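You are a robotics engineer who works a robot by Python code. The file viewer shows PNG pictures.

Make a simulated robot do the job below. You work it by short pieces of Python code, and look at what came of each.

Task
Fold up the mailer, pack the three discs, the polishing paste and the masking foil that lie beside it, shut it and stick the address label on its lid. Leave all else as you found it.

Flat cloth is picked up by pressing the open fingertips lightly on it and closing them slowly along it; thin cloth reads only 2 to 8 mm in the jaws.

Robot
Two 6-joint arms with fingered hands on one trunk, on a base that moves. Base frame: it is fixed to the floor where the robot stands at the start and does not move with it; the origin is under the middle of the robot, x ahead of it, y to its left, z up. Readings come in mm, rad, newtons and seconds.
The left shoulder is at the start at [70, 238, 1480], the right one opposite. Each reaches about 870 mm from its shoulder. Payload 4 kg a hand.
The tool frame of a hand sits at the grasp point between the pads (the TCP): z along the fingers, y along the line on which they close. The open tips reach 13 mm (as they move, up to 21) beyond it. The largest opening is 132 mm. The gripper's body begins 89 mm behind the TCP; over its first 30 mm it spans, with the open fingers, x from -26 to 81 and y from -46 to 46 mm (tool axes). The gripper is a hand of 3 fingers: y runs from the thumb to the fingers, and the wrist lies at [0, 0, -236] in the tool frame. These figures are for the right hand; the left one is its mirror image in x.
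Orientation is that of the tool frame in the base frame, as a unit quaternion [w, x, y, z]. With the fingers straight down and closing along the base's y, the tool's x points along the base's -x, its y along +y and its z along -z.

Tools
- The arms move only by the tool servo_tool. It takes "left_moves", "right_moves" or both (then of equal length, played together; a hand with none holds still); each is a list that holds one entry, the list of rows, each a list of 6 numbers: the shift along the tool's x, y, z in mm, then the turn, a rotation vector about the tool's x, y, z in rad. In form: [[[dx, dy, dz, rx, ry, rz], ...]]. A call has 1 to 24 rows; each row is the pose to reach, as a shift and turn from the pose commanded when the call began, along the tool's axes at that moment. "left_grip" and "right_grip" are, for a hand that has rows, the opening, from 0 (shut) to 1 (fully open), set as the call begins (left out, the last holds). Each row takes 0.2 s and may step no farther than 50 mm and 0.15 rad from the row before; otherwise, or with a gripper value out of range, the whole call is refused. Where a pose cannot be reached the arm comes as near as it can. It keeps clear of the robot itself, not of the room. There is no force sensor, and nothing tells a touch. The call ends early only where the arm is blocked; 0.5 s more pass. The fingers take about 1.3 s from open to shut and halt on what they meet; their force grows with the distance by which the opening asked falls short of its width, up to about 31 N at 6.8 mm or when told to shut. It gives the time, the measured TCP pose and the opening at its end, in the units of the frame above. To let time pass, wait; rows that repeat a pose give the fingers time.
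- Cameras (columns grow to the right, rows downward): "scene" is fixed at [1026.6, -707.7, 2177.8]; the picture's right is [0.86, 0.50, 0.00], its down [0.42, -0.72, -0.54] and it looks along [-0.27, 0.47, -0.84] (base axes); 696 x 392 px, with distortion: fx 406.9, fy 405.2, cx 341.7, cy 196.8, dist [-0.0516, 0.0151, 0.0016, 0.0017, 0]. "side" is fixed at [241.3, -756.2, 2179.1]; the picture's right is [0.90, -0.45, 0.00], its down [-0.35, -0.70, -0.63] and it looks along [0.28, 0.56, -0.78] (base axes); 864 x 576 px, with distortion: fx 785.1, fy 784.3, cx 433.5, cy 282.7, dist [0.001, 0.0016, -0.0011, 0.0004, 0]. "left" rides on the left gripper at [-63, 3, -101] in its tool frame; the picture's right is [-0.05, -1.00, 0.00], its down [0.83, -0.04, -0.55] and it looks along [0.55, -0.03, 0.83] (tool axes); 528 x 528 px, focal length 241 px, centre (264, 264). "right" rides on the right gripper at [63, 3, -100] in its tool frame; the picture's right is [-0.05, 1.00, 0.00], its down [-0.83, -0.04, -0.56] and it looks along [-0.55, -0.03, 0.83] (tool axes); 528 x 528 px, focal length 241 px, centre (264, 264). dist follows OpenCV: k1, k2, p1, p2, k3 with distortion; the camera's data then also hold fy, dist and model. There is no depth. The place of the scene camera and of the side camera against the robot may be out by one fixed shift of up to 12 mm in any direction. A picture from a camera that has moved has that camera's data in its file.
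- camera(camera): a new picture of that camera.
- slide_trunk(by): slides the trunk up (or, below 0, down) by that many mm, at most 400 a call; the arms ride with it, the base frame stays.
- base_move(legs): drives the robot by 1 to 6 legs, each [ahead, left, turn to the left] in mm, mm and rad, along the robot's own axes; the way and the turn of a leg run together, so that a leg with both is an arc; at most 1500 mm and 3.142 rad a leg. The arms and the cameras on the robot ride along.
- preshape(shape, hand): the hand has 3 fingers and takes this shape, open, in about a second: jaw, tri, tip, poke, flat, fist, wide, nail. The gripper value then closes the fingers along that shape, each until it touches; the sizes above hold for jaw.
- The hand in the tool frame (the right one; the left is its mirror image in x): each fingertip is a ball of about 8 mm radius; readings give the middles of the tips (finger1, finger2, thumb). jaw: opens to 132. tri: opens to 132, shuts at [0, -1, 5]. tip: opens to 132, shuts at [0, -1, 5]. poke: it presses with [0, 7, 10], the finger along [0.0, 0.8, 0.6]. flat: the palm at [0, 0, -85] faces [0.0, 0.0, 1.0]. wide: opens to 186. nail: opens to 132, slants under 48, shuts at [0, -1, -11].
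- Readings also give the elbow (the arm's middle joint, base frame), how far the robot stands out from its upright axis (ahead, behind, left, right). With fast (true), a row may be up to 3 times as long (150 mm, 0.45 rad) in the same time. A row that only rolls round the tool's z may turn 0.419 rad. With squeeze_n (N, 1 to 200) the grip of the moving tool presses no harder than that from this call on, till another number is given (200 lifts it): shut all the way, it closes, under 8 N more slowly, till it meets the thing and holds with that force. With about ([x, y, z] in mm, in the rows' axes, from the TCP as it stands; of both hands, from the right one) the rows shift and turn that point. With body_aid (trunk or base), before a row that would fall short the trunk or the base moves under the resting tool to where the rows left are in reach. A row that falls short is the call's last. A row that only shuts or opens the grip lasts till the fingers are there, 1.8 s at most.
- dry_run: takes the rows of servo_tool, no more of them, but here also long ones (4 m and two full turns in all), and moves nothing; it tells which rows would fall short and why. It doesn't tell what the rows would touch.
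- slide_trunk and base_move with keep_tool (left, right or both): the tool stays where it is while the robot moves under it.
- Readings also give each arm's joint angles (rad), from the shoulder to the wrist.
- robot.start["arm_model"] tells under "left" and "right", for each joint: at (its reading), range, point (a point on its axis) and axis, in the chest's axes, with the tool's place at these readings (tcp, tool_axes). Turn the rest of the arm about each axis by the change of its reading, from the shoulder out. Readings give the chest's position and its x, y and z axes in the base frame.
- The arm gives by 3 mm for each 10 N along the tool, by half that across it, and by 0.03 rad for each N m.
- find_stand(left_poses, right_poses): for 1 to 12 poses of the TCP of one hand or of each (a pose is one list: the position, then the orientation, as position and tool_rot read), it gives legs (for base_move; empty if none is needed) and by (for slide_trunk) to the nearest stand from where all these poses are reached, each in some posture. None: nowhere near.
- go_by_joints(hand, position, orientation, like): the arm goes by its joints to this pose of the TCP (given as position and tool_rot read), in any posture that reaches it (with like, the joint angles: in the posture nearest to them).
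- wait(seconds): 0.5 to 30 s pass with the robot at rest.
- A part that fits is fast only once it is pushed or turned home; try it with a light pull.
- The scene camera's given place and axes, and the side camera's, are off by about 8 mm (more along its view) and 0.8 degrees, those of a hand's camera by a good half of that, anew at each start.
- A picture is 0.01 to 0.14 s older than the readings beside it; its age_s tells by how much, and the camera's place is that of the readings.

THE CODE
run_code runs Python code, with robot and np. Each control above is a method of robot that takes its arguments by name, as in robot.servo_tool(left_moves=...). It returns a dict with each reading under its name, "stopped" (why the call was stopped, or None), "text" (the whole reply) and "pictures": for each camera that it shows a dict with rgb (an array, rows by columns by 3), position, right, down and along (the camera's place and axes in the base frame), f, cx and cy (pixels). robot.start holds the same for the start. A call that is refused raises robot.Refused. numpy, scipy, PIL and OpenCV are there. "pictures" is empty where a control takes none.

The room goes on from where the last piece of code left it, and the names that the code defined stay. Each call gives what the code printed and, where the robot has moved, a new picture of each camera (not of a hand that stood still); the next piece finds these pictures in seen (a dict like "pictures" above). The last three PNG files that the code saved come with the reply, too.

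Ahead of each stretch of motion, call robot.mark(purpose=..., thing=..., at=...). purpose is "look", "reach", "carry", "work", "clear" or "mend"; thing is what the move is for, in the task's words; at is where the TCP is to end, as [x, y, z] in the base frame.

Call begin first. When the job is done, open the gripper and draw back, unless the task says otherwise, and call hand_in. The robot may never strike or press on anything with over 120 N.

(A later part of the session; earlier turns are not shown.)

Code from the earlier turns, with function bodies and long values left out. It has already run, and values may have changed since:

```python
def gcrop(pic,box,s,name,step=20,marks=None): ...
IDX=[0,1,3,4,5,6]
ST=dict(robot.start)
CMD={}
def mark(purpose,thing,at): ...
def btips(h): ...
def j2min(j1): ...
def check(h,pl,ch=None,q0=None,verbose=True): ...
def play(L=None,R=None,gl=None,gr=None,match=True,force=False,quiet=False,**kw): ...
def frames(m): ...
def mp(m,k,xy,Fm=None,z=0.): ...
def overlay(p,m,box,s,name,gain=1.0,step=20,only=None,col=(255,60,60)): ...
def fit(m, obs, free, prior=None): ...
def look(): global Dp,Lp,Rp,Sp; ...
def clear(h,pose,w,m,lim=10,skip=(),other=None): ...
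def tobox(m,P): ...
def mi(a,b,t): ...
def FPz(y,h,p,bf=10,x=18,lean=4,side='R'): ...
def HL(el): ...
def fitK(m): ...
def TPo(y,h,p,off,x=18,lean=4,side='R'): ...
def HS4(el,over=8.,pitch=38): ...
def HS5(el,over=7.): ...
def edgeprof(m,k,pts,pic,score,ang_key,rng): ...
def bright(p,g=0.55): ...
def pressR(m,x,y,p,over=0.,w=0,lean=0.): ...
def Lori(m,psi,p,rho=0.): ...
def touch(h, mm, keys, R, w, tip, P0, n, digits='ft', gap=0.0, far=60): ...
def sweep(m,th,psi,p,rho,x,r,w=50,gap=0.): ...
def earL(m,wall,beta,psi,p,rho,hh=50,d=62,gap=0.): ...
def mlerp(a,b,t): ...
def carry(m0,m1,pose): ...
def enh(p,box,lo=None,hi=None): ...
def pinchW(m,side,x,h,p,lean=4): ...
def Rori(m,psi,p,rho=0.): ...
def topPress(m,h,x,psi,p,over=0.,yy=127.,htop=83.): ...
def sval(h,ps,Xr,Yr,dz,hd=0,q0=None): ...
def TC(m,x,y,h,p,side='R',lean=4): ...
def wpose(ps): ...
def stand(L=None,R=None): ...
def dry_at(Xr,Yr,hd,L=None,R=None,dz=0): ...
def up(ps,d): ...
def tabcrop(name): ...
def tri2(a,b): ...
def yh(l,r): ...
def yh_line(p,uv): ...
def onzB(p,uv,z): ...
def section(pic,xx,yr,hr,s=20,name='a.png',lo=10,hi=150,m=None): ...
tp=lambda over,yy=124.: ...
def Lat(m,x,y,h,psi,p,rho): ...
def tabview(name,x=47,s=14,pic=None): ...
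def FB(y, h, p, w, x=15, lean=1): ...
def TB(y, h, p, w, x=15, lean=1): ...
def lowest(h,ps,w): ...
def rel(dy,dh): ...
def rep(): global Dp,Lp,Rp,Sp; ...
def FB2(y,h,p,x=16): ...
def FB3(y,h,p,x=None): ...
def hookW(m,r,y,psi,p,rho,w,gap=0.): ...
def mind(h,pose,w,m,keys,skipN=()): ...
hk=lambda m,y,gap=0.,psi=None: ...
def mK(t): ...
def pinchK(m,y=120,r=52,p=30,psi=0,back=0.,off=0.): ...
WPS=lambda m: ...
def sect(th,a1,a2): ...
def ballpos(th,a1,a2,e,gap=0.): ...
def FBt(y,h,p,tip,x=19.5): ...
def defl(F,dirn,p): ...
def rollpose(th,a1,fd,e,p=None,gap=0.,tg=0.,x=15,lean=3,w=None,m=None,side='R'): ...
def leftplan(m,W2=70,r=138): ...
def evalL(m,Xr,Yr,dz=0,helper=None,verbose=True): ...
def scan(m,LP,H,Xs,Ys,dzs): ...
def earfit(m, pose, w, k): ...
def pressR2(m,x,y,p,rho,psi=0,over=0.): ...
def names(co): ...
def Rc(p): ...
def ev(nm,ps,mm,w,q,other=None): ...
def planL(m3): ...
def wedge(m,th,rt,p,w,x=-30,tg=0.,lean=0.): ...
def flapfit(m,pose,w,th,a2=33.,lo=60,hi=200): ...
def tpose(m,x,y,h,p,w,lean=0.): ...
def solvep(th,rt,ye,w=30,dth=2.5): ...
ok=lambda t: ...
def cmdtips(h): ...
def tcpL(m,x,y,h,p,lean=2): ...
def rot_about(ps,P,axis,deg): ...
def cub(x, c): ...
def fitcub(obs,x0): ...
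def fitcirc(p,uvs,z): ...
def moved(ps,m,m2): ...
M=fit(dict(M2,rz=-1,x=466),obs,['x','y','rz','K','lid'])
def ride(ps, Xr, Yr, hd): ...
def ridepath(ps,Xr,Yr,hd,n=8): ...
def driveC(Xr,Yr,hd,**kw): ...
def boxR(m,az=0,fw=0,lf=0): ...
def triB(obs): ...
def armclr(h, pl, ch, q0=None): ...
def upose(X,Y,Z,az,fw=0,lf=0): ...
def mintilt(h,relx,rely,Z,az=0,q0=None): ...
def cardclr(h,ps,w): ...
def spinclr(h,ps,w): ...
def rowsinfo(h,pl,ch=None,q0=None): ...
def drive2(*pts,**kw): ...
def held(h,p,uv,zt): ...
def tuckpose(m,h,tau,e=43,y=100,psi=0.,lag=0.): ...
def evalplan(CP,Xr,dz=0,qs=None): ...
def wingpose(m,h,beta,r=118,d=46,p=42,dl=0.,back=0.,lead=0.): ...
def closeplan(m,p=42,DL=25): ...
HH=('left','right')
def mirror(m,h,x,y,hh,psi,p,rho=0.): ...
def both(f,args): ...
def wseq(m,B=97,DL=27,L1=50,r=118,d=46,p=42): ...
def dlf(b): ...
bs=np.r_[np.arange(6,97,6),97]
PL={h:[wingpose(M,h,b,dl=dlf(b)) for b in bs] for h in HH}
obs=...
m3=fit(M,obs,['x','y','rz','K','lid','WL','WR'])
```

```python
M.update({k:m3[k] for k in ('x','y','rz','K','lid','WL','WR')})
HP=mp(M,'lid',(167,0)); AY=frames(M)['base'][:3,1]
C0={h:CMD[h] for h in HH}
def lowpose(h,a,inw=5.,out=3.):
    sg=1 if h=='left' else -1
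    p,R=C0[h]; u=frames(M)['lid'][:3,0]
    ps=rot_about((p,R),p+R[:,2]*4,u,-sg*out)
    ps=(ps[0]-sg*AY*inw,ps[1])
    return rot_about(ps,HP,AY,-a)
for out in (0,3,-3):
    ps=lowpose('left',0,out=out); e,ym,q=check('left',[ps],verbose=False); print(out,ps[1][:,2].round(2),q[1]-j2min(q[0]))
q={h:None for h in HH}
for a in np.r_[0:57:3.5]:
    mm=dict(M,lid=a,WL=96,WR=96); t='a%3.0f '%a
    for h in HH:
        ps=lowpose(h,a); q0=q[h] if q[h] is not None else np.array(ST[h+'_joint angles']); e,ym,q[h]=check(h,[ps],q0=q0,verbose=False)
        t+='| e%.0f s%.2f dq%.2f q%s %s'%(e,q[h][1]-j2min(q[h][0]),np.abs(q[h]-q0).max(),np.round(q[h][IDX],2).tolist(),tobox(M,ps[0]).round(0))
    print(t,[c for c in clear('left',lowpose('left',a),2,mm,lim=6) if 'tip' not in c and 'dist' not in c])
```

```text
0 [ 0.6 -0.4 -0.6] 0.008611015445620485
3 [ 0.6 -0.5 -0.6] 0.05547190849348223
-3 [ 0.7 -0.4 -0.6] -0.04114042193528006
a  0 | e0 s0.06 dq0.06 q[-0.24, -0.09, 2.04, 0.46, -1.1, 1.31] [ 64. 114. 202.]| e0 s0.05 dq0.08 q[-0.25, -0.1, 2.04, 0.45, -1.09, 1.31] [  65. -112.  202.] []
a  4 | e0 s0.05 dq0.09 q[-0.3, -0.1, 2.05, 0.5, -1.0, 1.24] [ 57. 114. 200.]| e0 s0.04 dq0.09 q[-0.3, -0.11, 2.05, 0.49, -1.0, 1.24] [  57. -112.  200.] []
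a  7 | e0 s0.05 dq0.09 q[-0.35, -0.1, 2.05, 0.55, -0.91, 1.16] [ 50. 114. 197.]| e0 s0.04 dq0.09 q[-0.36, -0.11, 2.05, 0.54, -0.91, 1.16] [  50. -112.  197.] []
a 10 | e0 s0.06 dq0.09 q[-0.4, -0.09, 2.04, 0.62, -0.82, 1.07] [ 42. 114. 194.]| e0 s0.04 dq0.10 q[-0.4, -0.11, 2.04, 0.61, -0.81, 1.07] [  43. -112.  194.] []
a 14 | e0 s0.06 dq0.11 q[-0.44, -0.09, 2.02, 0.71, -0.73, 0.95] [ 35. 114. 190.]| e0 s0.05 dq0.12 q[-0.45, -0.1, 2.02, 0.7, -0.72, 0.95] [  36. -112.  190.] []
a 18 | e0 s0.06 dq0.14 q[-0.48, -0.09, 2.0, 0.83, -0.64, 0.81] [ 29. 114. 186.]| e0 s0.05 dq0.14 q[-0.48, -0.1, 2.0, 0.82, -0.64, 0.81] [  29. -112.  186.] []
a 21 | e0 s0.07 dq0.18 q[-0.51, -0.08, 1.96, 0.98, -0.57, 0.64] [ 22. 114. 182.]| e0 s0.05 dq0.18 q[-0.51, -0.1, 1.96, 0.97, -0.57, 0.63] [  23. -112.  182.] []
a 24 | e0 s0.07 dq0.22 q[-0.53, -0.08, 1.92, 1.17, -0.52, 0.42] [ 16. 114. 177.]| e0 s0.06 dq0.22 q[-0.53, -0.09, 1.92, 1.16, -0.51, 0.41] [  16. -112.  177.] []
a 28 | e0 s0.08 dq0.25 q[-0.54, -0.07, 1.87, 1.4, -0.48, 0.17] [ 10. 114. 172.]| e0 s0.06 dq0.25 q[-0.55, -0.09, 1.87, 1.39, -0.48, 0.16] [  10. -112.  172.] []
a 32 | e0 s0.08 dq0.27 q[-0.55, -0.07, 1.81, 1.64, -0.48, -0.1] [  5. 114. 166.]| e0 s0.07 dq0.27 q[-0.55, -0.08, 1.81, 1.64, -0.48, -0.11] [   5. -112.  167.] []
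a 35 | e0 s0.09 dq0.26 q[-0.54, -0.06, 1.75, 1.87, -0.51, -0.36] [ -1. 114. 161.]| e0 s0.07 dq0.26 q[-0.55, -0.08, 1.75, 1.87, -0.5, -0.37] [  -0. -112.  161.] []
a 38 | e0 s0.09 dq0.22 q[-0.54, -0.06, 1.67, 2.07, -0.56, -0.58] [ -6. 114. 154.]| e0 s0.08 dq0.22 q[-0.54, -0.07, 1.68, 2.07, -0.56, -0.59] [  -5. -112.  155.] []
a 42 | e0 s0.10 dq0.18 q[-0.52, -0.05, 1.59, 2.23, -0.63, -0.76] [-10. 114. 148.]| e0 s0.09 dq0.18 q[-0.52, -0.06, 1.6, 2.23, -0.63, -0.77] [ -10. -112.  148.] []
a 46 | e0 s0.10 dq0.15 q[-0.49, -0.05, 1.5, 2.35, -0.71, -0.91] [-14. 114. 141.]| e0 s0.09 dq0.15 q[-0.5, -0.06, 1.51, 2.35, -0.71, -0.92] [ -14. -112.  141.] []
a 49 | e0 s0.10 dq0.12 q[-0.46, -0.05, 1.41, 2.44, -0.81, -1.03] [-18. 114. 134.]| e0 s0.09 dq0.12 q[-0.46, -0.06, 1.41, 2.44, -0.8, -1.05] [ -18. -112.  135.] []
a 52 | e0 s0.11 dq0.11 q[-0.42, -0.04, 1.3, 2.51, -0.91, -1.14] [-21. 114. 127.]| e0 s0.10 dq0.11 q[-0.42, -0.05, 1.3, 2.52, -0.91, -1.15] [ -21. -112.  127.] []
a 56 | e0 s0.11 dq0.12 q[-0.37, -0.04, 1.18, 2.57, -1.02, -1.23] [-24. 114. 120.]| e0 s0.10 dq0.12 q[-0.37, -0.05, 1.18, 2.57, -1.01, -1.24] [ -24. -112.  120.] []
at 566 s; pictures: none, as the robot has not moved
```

```python
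As=[0,3,6.5,10,13.5,17,20,23,25.5,28]
PL={h:[lowpose(h,a) for a in As] for h in HH}
mark('work','mailer (lower the lid, wings inside)',PL['left'][-1][0])
play(L=PL['left'],R=PL['right'])
mm=dict(M,lid=28,WL=96,WR=96)
look()
overlay(Lp,mm,(0,0,528,528),2,'/tmp/a.png',gain=1.5,step=50,only=['lid','WL','WR','spL','spR','F'])
overlay(Rp,mm,(0,0,528,528),2,'/tmp/b.png',gain=1.5,step=50,only=['lid','WL','WR','spL','spR','F'])
overlay(Dp,mm,(120,130,340,360),4,'/tmp/c.png',gain=1.4,only=['lid','tuck','WL','WR','K','F','SR'])
for h in HH: print(h,[tobox(M,t).round(1) for t in btips(h)])
```

```text
left p [ 464.   357.8 1026.6] cmd-meas [ 2.4 -7.2 -1.8] dang 1.5 w 0.2 q [-0.567, -0.07, 0.0, 1.894, 1.403, -0.457, 0.169]
right p [ 456.9  120.4 1027.9] cmd-meas [ 1.5  4.  -3. ] dang 1.5 w 2.4 q [-0.576, -0.098, 0.0, 1.906, 1.363, -0.461, 0.18]
chest [  32.5  251.5 1479.3] [-0.0, -0.0, -1.83]
left [array([ 18.7, 128.3, 181.9]), array([ 11.1, 127.3, 160. ]), array([  7.4, 113.6, 173.8])]
right [array([  20.6, -123.7,  183.4]), array([  12.9, -121.2,  161.1]), array([   9.4, -105.9,  174.9])]
at 569 s; pictures: scene, right, left, side, a.png, b.png, c.png
```

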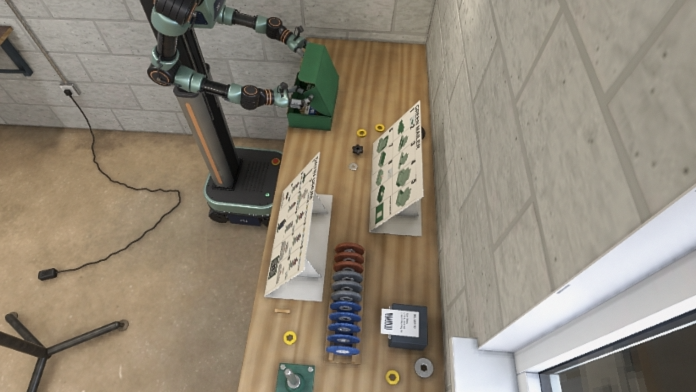

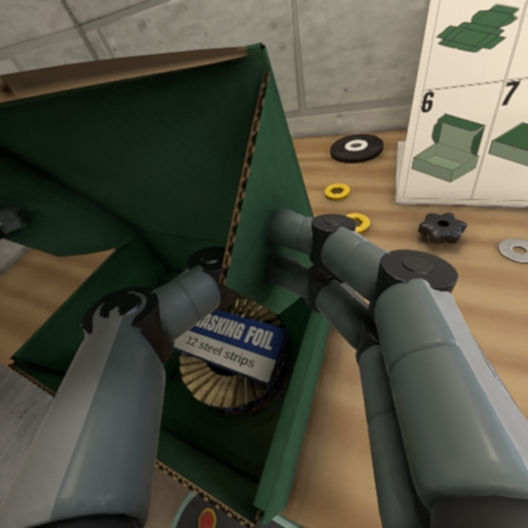

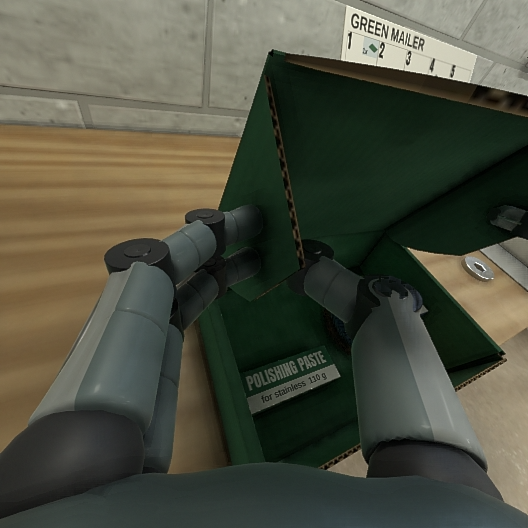

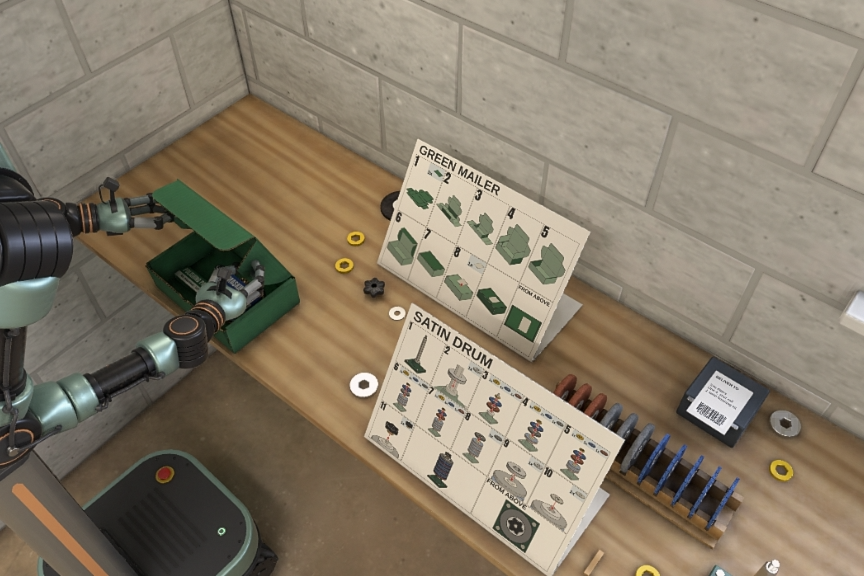

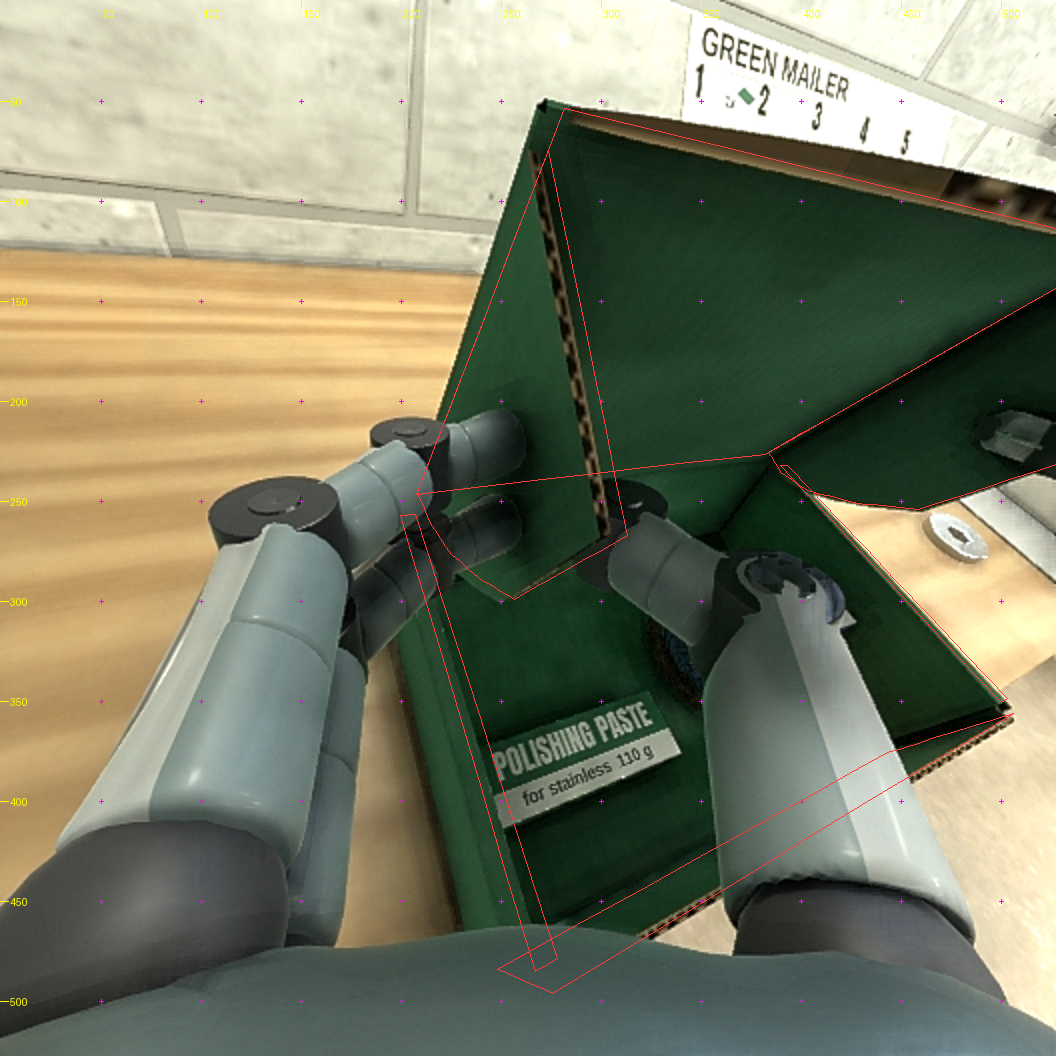

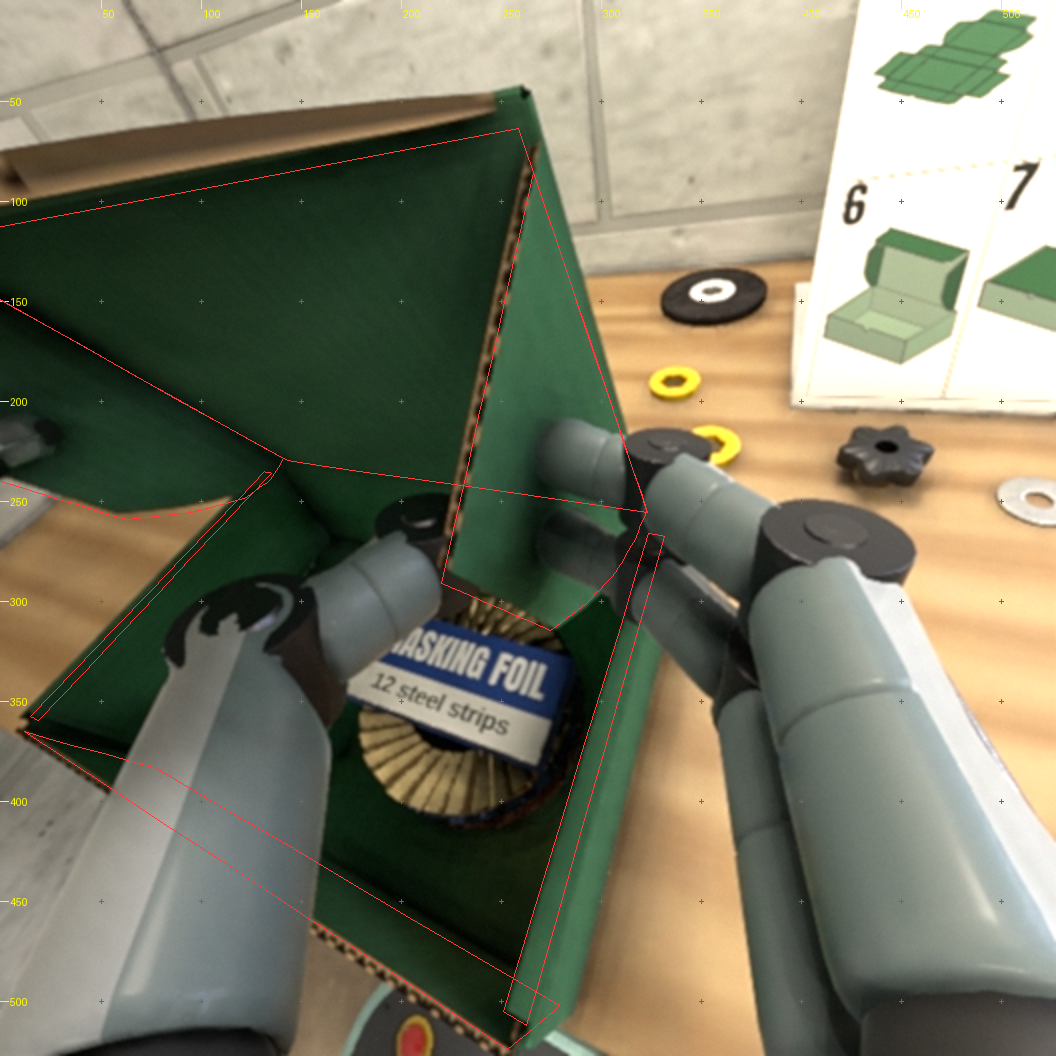

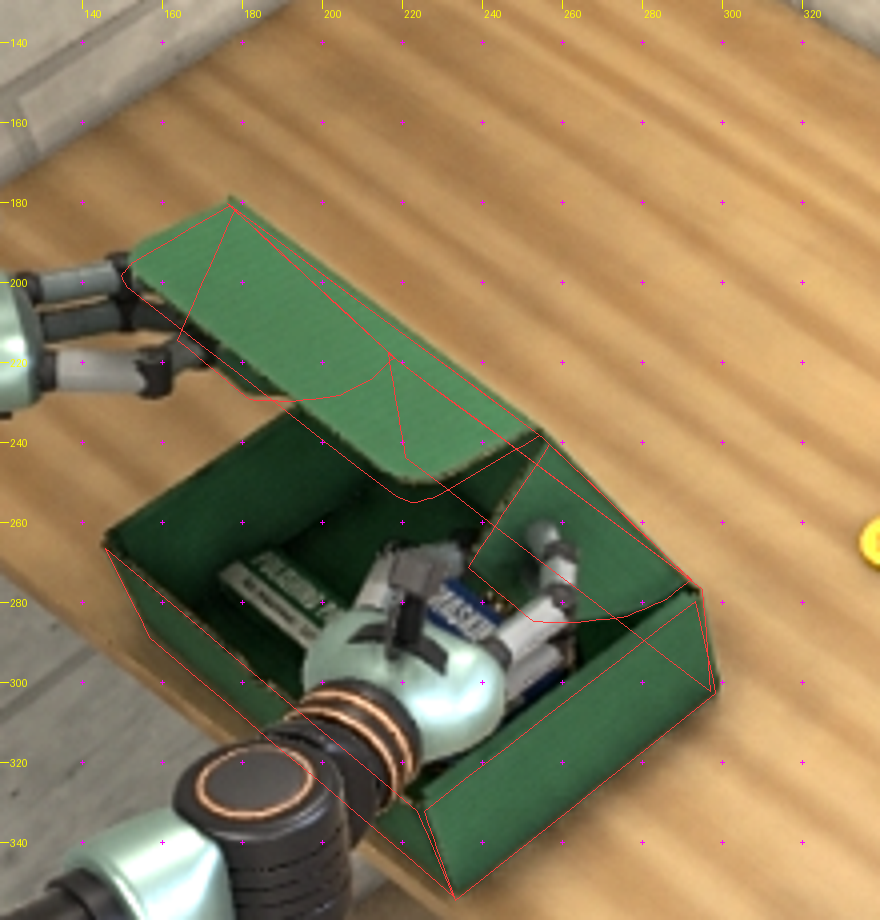

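```python
def gam(p,g=0.55): return (255*(p['rgb']/255.)**g).astype(np.uint8)
gcrop(gam(Lp),(350,190,490,300),7,'/tmp/a.png',step=10)
gcrop(gam(Rp),(40,190,180,300),7,'/tmp/b.png',step=10)
gcrop(gam(Dp,0.7),(225,225,315,315),10,'/tmp/c.png',step=10)
obs=[(Dp,'F',(-165.5,129.3),(146,266)),(Dp,'base',(-88.5,-132.5),(233.5,353)),(Dp,'base',(88.5,-132.5),(299,302)),
(Dp,'lid',(342,-122),(255,237)),(Dp,'lid',(342,122),(178,179)),(Dp,'lid',(167,-122),(292,275)),
(Lp,'F',(-165.5,-129.3),(505,359)),(Lp,'WL',(312,191),(301,266)),(Lp,'WL',(243,191),(251,300)),(Lp,'WL',(335,122),(266,75)),(Lp,'WR',(243,-191),(462,254)),
(Rp,'F',(-165.5,-129.3),(252,524)),(Rp,'F',(-165.5,129.3),(10,364)),(Rp,'WR',(312,-191),(222,286)),(Rp,'WR',(243,-191),(278,315)),(Rp,'WR',(335,-122),(266,73)),(Rp,'WL',(243,191),(58,255))]
m3=fit(mm,obs,['x','y','rz','K','lid','WL','WR'])
for h in HH:
    k='WL' if h=='left' else 'WR'
    print(h,[(np.linalg.inv(frames(m3)[k])@np.r_[t,1])[:3].round(1) for t in btips(h)])
```

```text
{'x': 452.0, 'y': 237.7, 'rz': -2.1, 'K': 84.0, 'lid': 26.3, 'WL': 91.9, 'WR': 93.9} res [-0.5  0.4 -0.1  1.2 -1.2  1.   0.8  0.7 -1.2 -0.   0.2  0.1  0.9 -2.3  0.4 -2.1 -2.  -0.2  4.2 -7.3 -0.5 -1.  -0.5 -0.4  1.1  1.2  0.8  0.5 -1.4 -0.7 -0.9
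  6.3 -0.3  2.6]
left [array([291.4, 159. ,  -6.6]), array([273.5, 173.7,  -6. ]), array([287.8, 172.9,   7.7])]
right [array([ 292.1, -156.5,   -5. ]), array([ 273.9, -171.5,   -3.5]), array([ 288. , -171. ,   11.8])]
at 569 s; pictures: a.png, b.png, c.png
```

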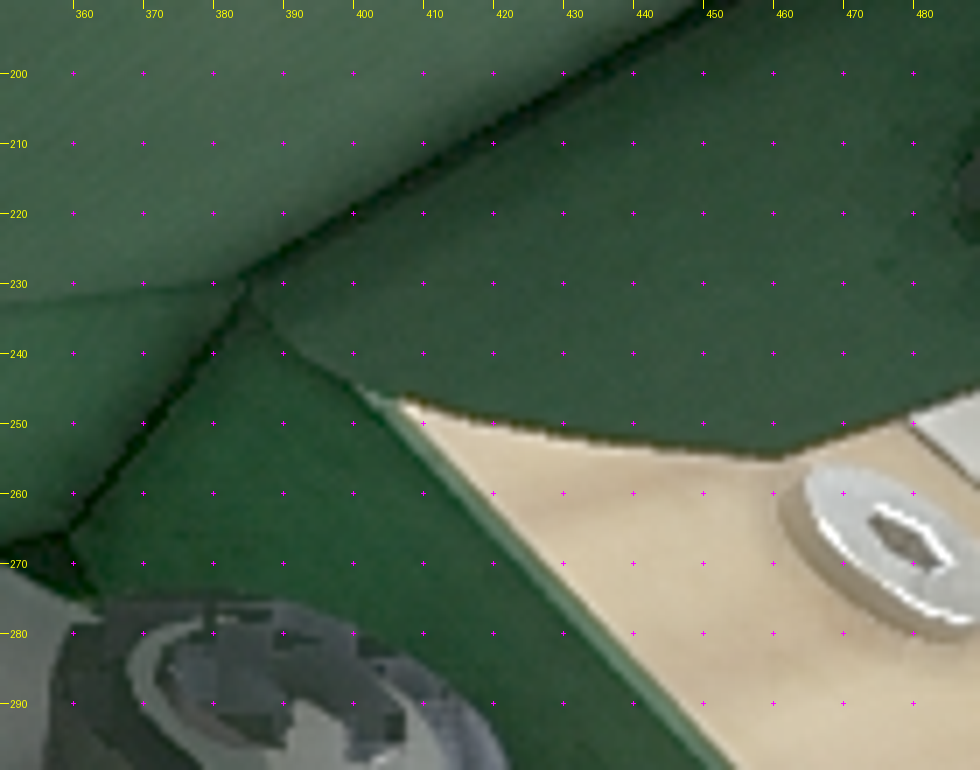

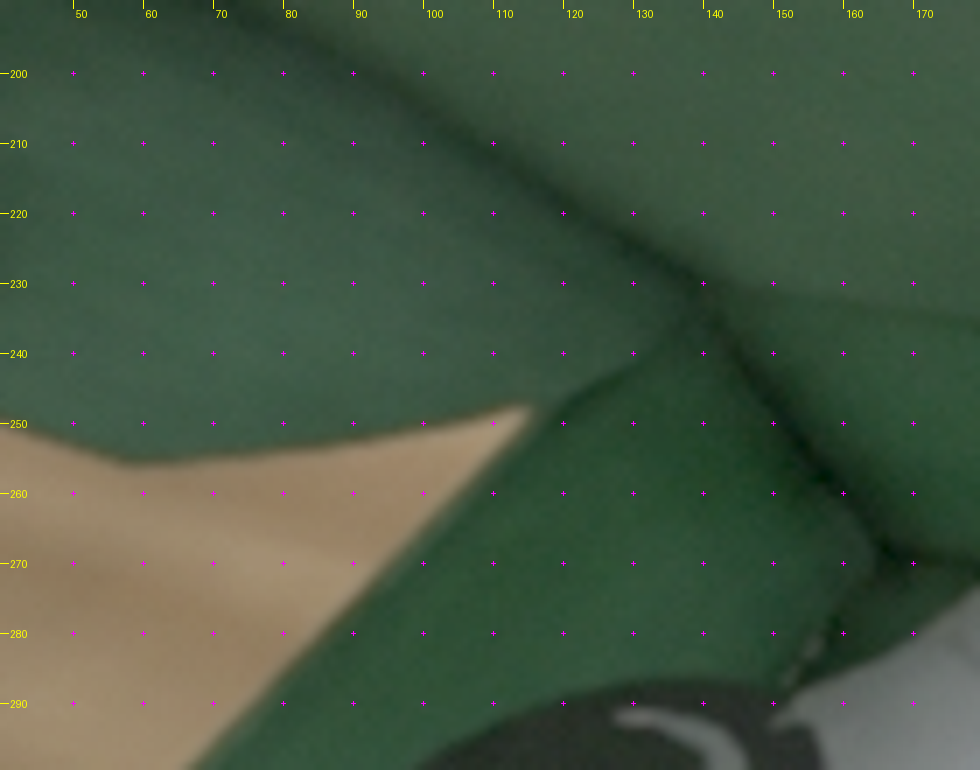

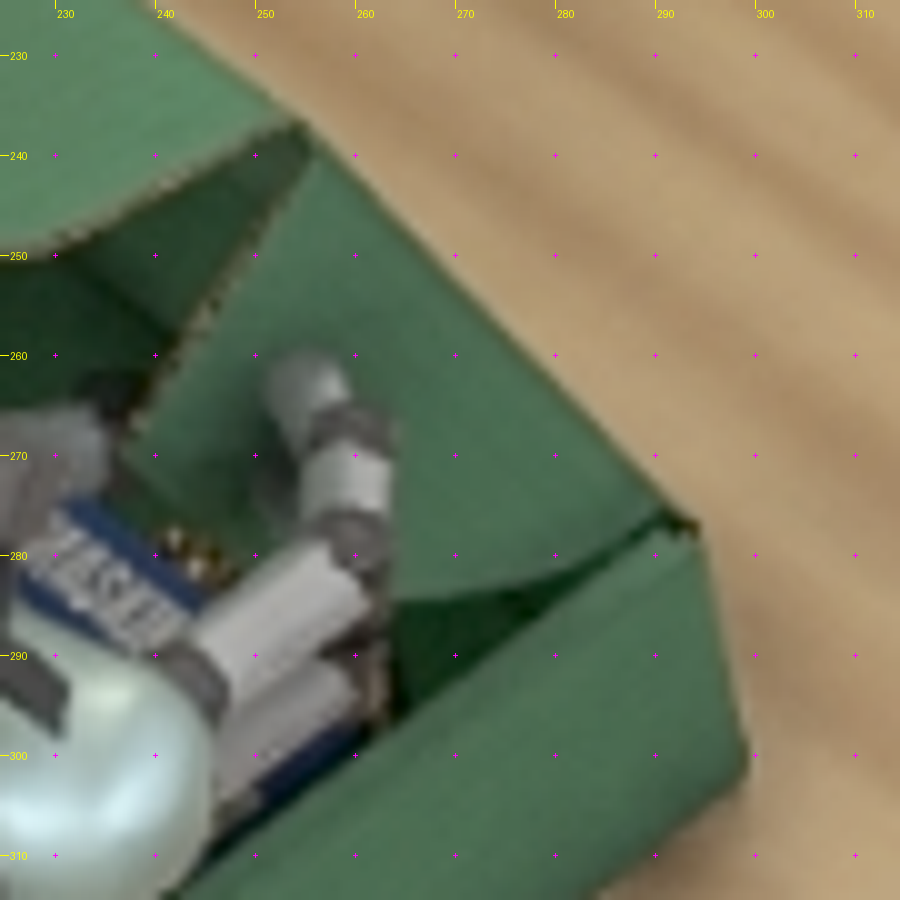

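```python
As=[(29.5,1.5),(31.5,0),(34,0),(37,-0.5),(40,-1),(43,-1)]
PL={h:[lowpose(h,a,inw=5,out=o) for a,o in As] for h in HH}
for h in HH: check(h,PL[h])
mark('work','mailer (lower the lid, wings inside)',PL['left'][-1][0])
play(L=PL['left'],R=PL['right'])
mm=dict(m3,lid=41.3)
look()
overlay(Lp,mm,(0,0,528,528),2,'/tmp/a.png',gain=1.7,step=50,only=['lid','WL','WR','spL','spR','F'])
overlay(Rp,mm,(0,0,528,528),2,'/tmp/b.png',gain=1.7,step=50,only=['lid','WL','WR','spL','spR','F'])
overlay(Dp,mm,(110,170,330,380),4.5,'/tmp/c.png',gain=1.4,only=['lid','tuck','WR','F','SR'])
for h in HH: print(h,[tobox(M,t).round(1) for t in btips(h)])
```

```text
left n 6 ikerr 0.0 margin 0.29 self 0.04 |j6|>0.45 jump 0.22 armYmax 535 armZmin 947 q [-0.52, -0.09, 0.0, 1.55, 2.34, -0.65, -0.87]
right n 6 ikerr 0.0 margin 0.30 self 0.04 |j6|>0.45 jump 0.22 armYmax 123 armZmin 947 q [-0.52, -0.09, 0.0, 1.56, 2.35, -0.64, -0.88]
left p [441.3 356.9 998.6] cmd-meas [ 3.7 -5.7  0.3] dang 0.8 w 0.3 q [-0.536, -0.082, 0.0, 1.567, 2.374, -0.644, -0.887]
right p [ 433.6  123.1 1001.3] cmd-meas [ 3.3  2.3 -2.2] dang 0.8 w 2.5 q [-0.546, -0.098, 0.0, 1.581, 2.358, -0.637, -0.895]
chest [  32.2  251.6 1479.3] [-0.01, -0.02, -1.83]
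left [array([ -6.8, 127.3, 156.3]), array([ -8.3, 125.3, 133.2]), array([-14.9, 111.8, 146.1])]
right [array([  -6.2, -121.8,  160.1]), array([  -7.2, -119.2,  135.8]), array([ -13.4, -104.2,  148.8])]
at 570 s; pictures: scene, right, left, side, a.png, b.png, c.png
```

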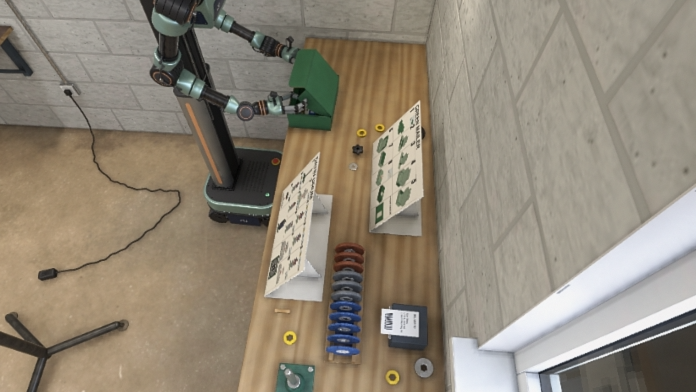

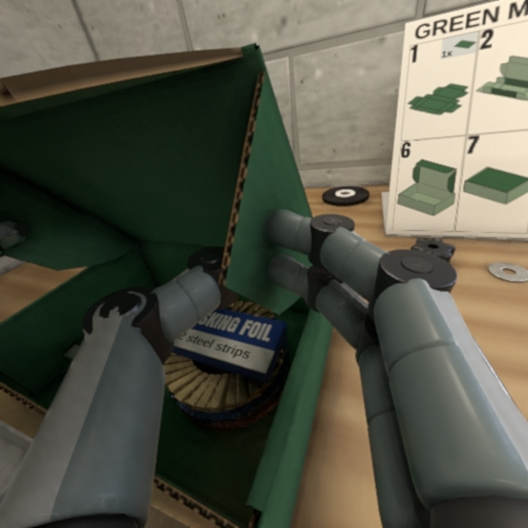

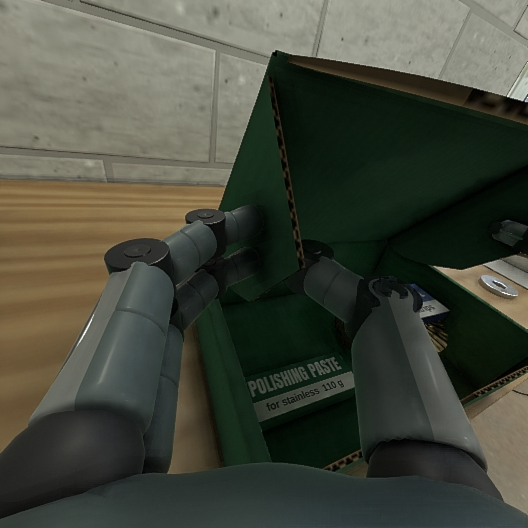

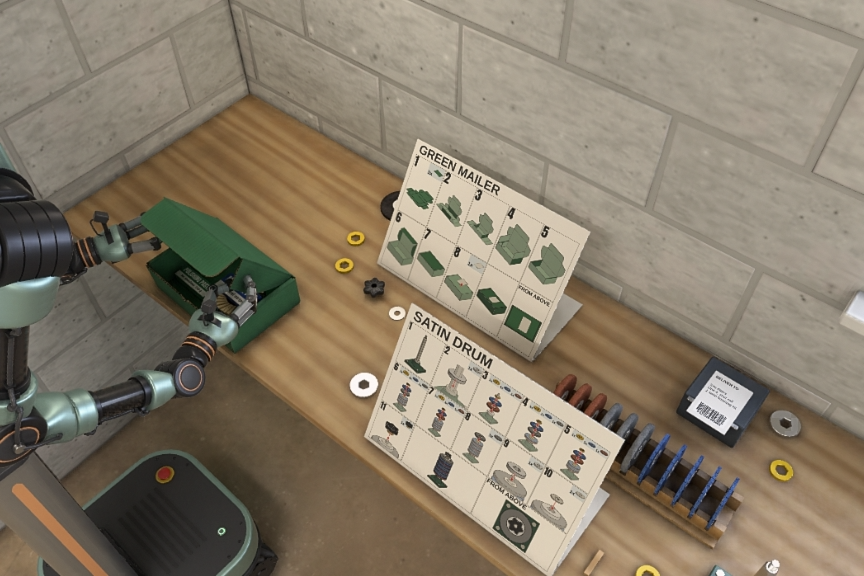

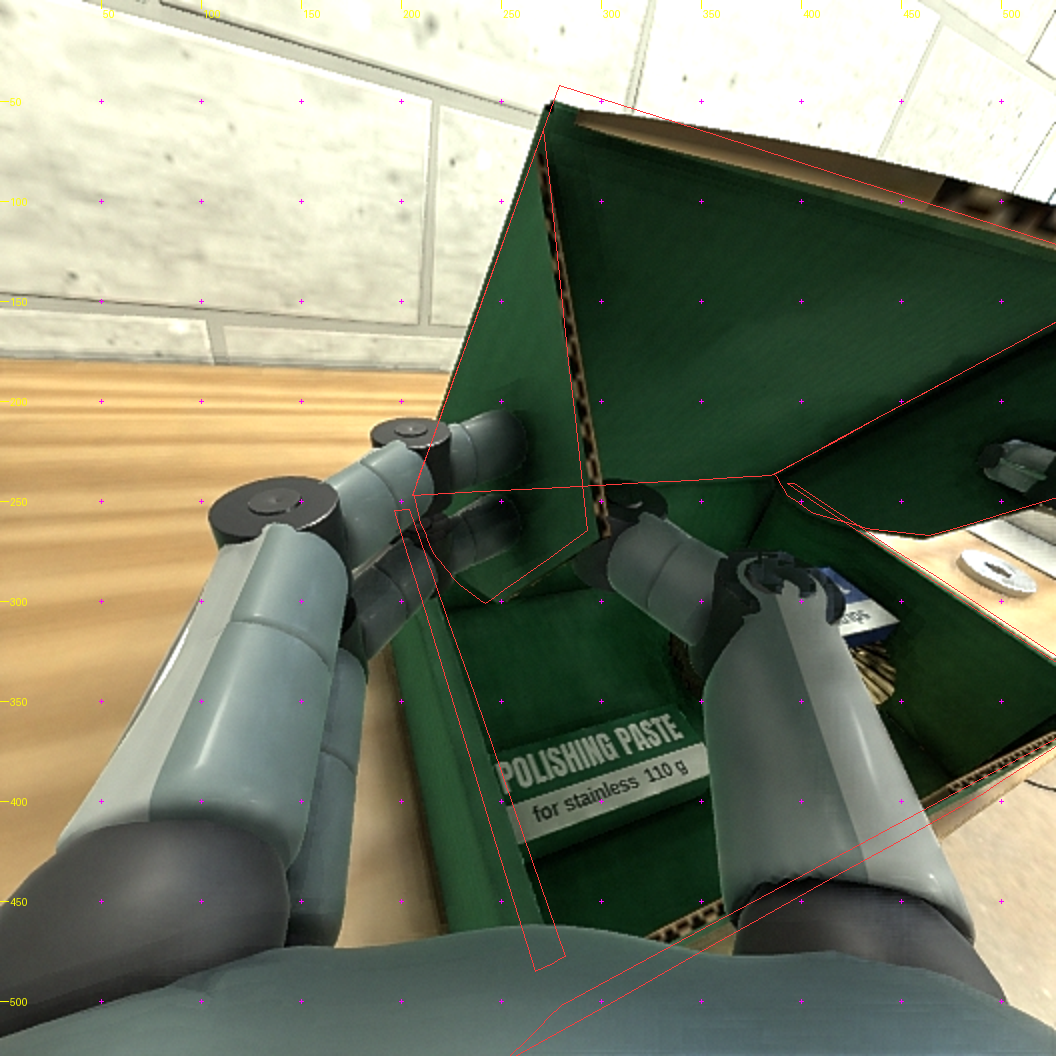

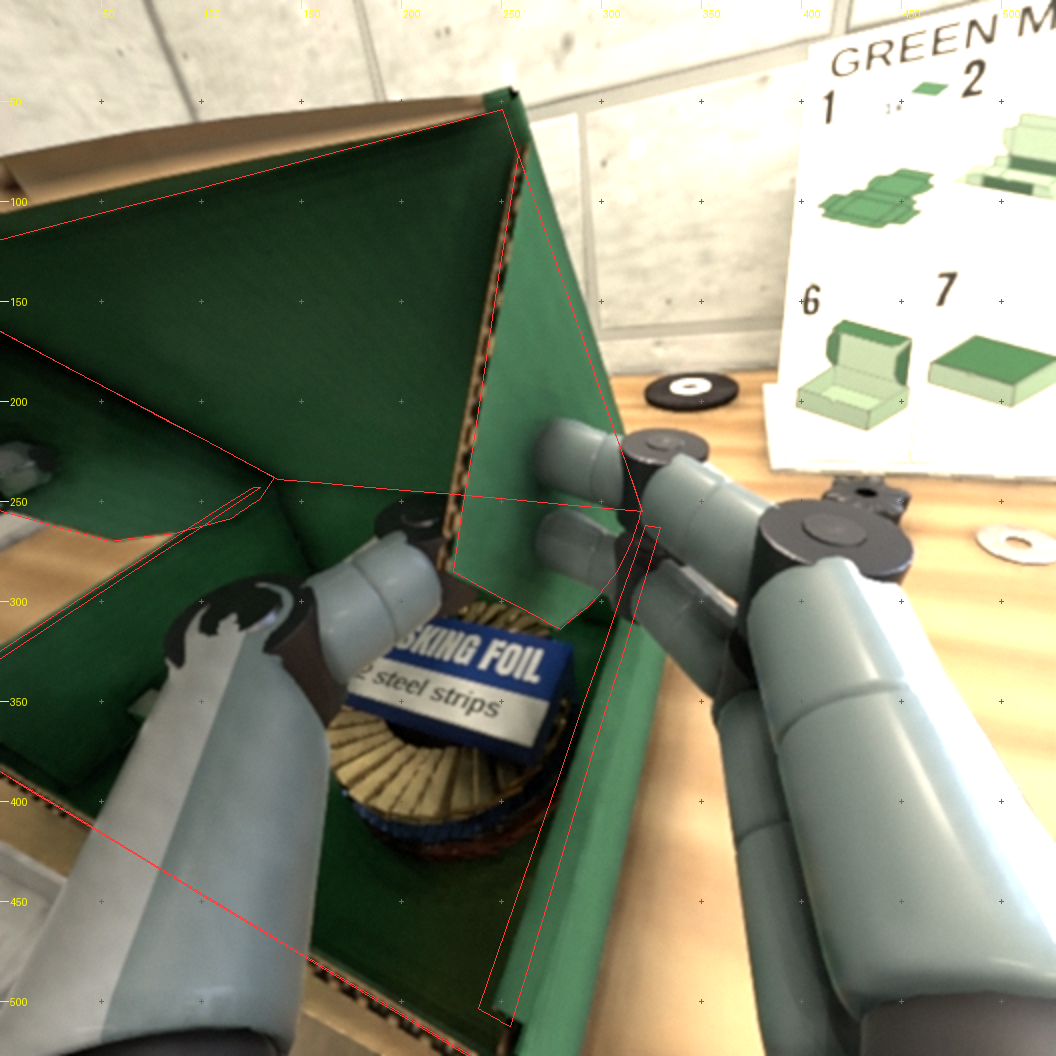

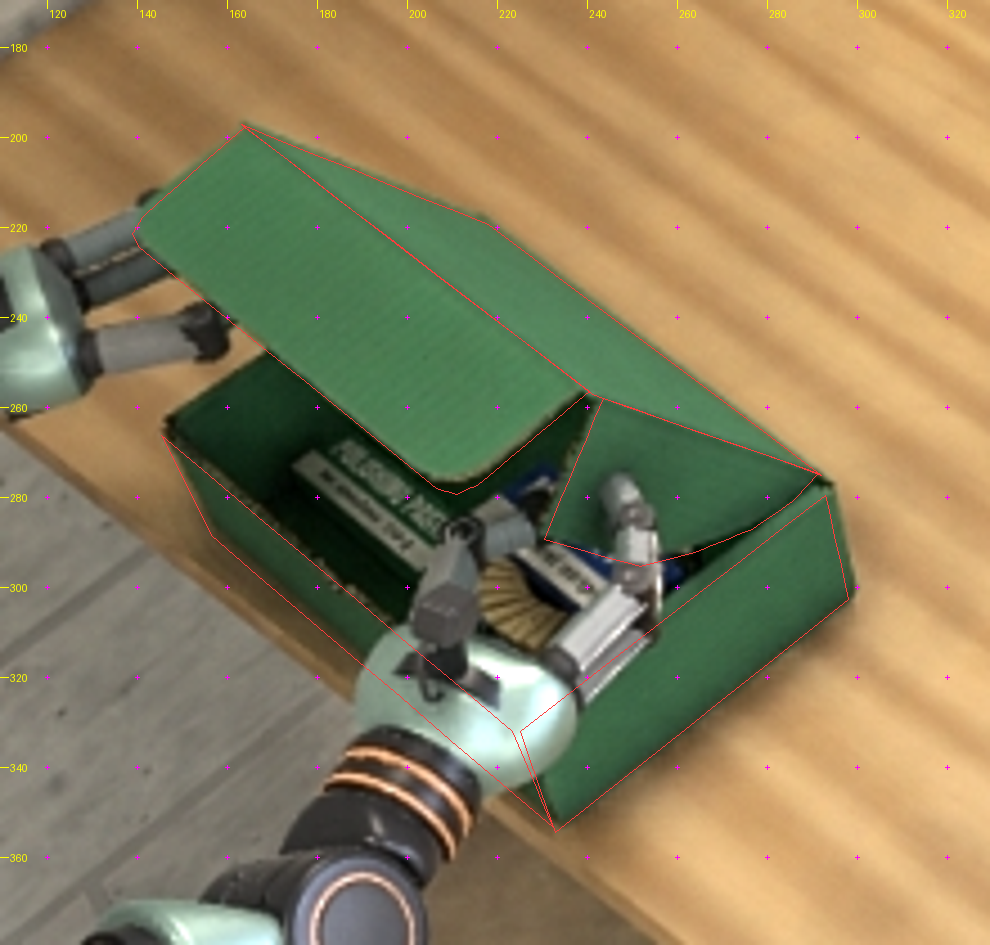

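```python
M.update({k:m3[k] for k in ('x','y','rz','K')}); 
Mlow=dict(M)
for a in (50,54,57,59,61):
    mm=dict(M,lid=a-1.7,WL=92,WR=92)
    for h in HH:
        ps=lowpose(h,a,inw=2,out=-1); e,ym,q=check(h,[lowpose(h,x,inw=2,out=-1) for x in np.linspace(44,a,6)],verbose=False)
        print(a,h,'e%.0f s%.2f'%(e,q[1]-j2min(q[0])),np.round(q[IDX],2),[c for c in clear(h,ps,2,mm,lim=22,skip=('WL','WR','lid'))])
```

```text
50 left e0 s0.08 [-0.5 -0.1  1.4  2.5 -0.8 -1.1] []
50 right e0 s0.08 [-0.5 -0.1  1.4  2.5 -0.8 -1.1] []
54 left e0 s0.09 [-0.4 -0.1  1.2  2.6 -1.  -1.2] ['SL:fmid 20', 'spL:fmid 20']
54 right e0 s0.09 [-0.4 -0.1  1.2  2.6 -1.  -1.2] ['SR:fmid 20', 'spR:fmid 20']
57 left e0 s0.09 [-0.3 -0.1  1.1  2.6 -1.1 -1.3] ['F:tprox 15', 'eFL:fmid 20', 'SL:fmid 14', 'spL:fmid 14', 'IL:fdist 18']
57 right e0 s0.09 [-0.3 -0.1  1.1  2.6 -1.1 -1.3] ['F:tprox 15', 'eFR:fmid 20', 'SR:fmid 14', 'spR:fmid 14', 'IR:fdist 18']
59 left e0 s0.09 [-0.3 -0.1  1.   2.7 -1.1 -1.3] ['F:tprox 8', 'eFL:fmid 16', 'SL:fmid 10', 'spL:fmid 10', 'IL:fdist 14']
59 right e0 s0.09 [-0.3 -0.1  1.   2.7 -1.1 -1.3] ['F:tprox 8', 'eFR:fmid 16', 'SR:fmid 10', 'spR:fmid 10', 'IR:fdist 14']
61 left e0 s0.09 [-0.3 -0.1  0.9  2.7 -1.2 -1.4] ['F:tprox 1', 'eFL:fmid 12', 'SL:fmid 7', 'spL:fmid 7', 'IL:fdist 10']
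61 right e0 s0.09 [-0.3 -0.1  0.9  2.7 -1.2 -1.4] ['F:tprox 2', 'eFR:fmid 12', 'SR:fmid 7', 'spR:fmid 7', 'IR:fdist 10']
at 570 s; pictures: none, as the robot has not moved
```

```python
As=[(46,5),(49,5),(52,4),(55,1.5)]
PL={h:[lowpose(h,a,inw=i,out=-1) for a,i in As] for h in HH}
mark('work','mailer (lower the lid, wings inside)',PL['left'][-1][0])
play(L=PL['left'],R=PL['right'])
mm=dict(M,lid=53.3,WL=92,WR=92)
look()
overlay(Lp,mm,(0,0,528,528),2,'/tmp/a.png',gain=1.7,step=50,only=['lid','WL','WR','spL','spR','F'])
overlay(Rp,mm,(0,0,528,528),2,'/tmp/b.png',gain=1.7,step=50,only=['lid','WL','WR','spL','spR','F'])
overlay(Dp,mm,(110,170,330,380),4.5,'/tmp/c.png',gain=1.4,only=['lid','tuck','WR','F','SR'])
for h in HH: print(h,[tobox(M,t).round(1) for t in btips(h)])
```

```text
left p [432.1 358.8 975.3] cmd-meas [ 1.3 -3.7 -0.5] dang 0.8 w 0.2 q [-0.398, -0.059, 0.0, 1.203, 2.635, -1.004, -1.232]
right p [422.6 121.9 977.2] cmd-meas [ 2.4  0.4 -2.2] dang 0.8 w 2.5 q [-0.408, -0.07, 0.0, 1.215, 2.632, -1.0, -1.241]
chest [  33.   251.6 1479.2] [-0.0, 0.01, -1.83]
left [array([-19.1, 127.6, 134.6]), array([-15.1, 125.9, 111.7]), array([-24.2, 112.4, 122.9])]
right [array([ -20.4, -123.9,  136.8]), array([ -15.4, -121.6,  113.5]), array([ -24.2, -106.7,  125. ])]
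at 572 s; pictures: scene, right, left, side, a.png, b.png, c.png
```

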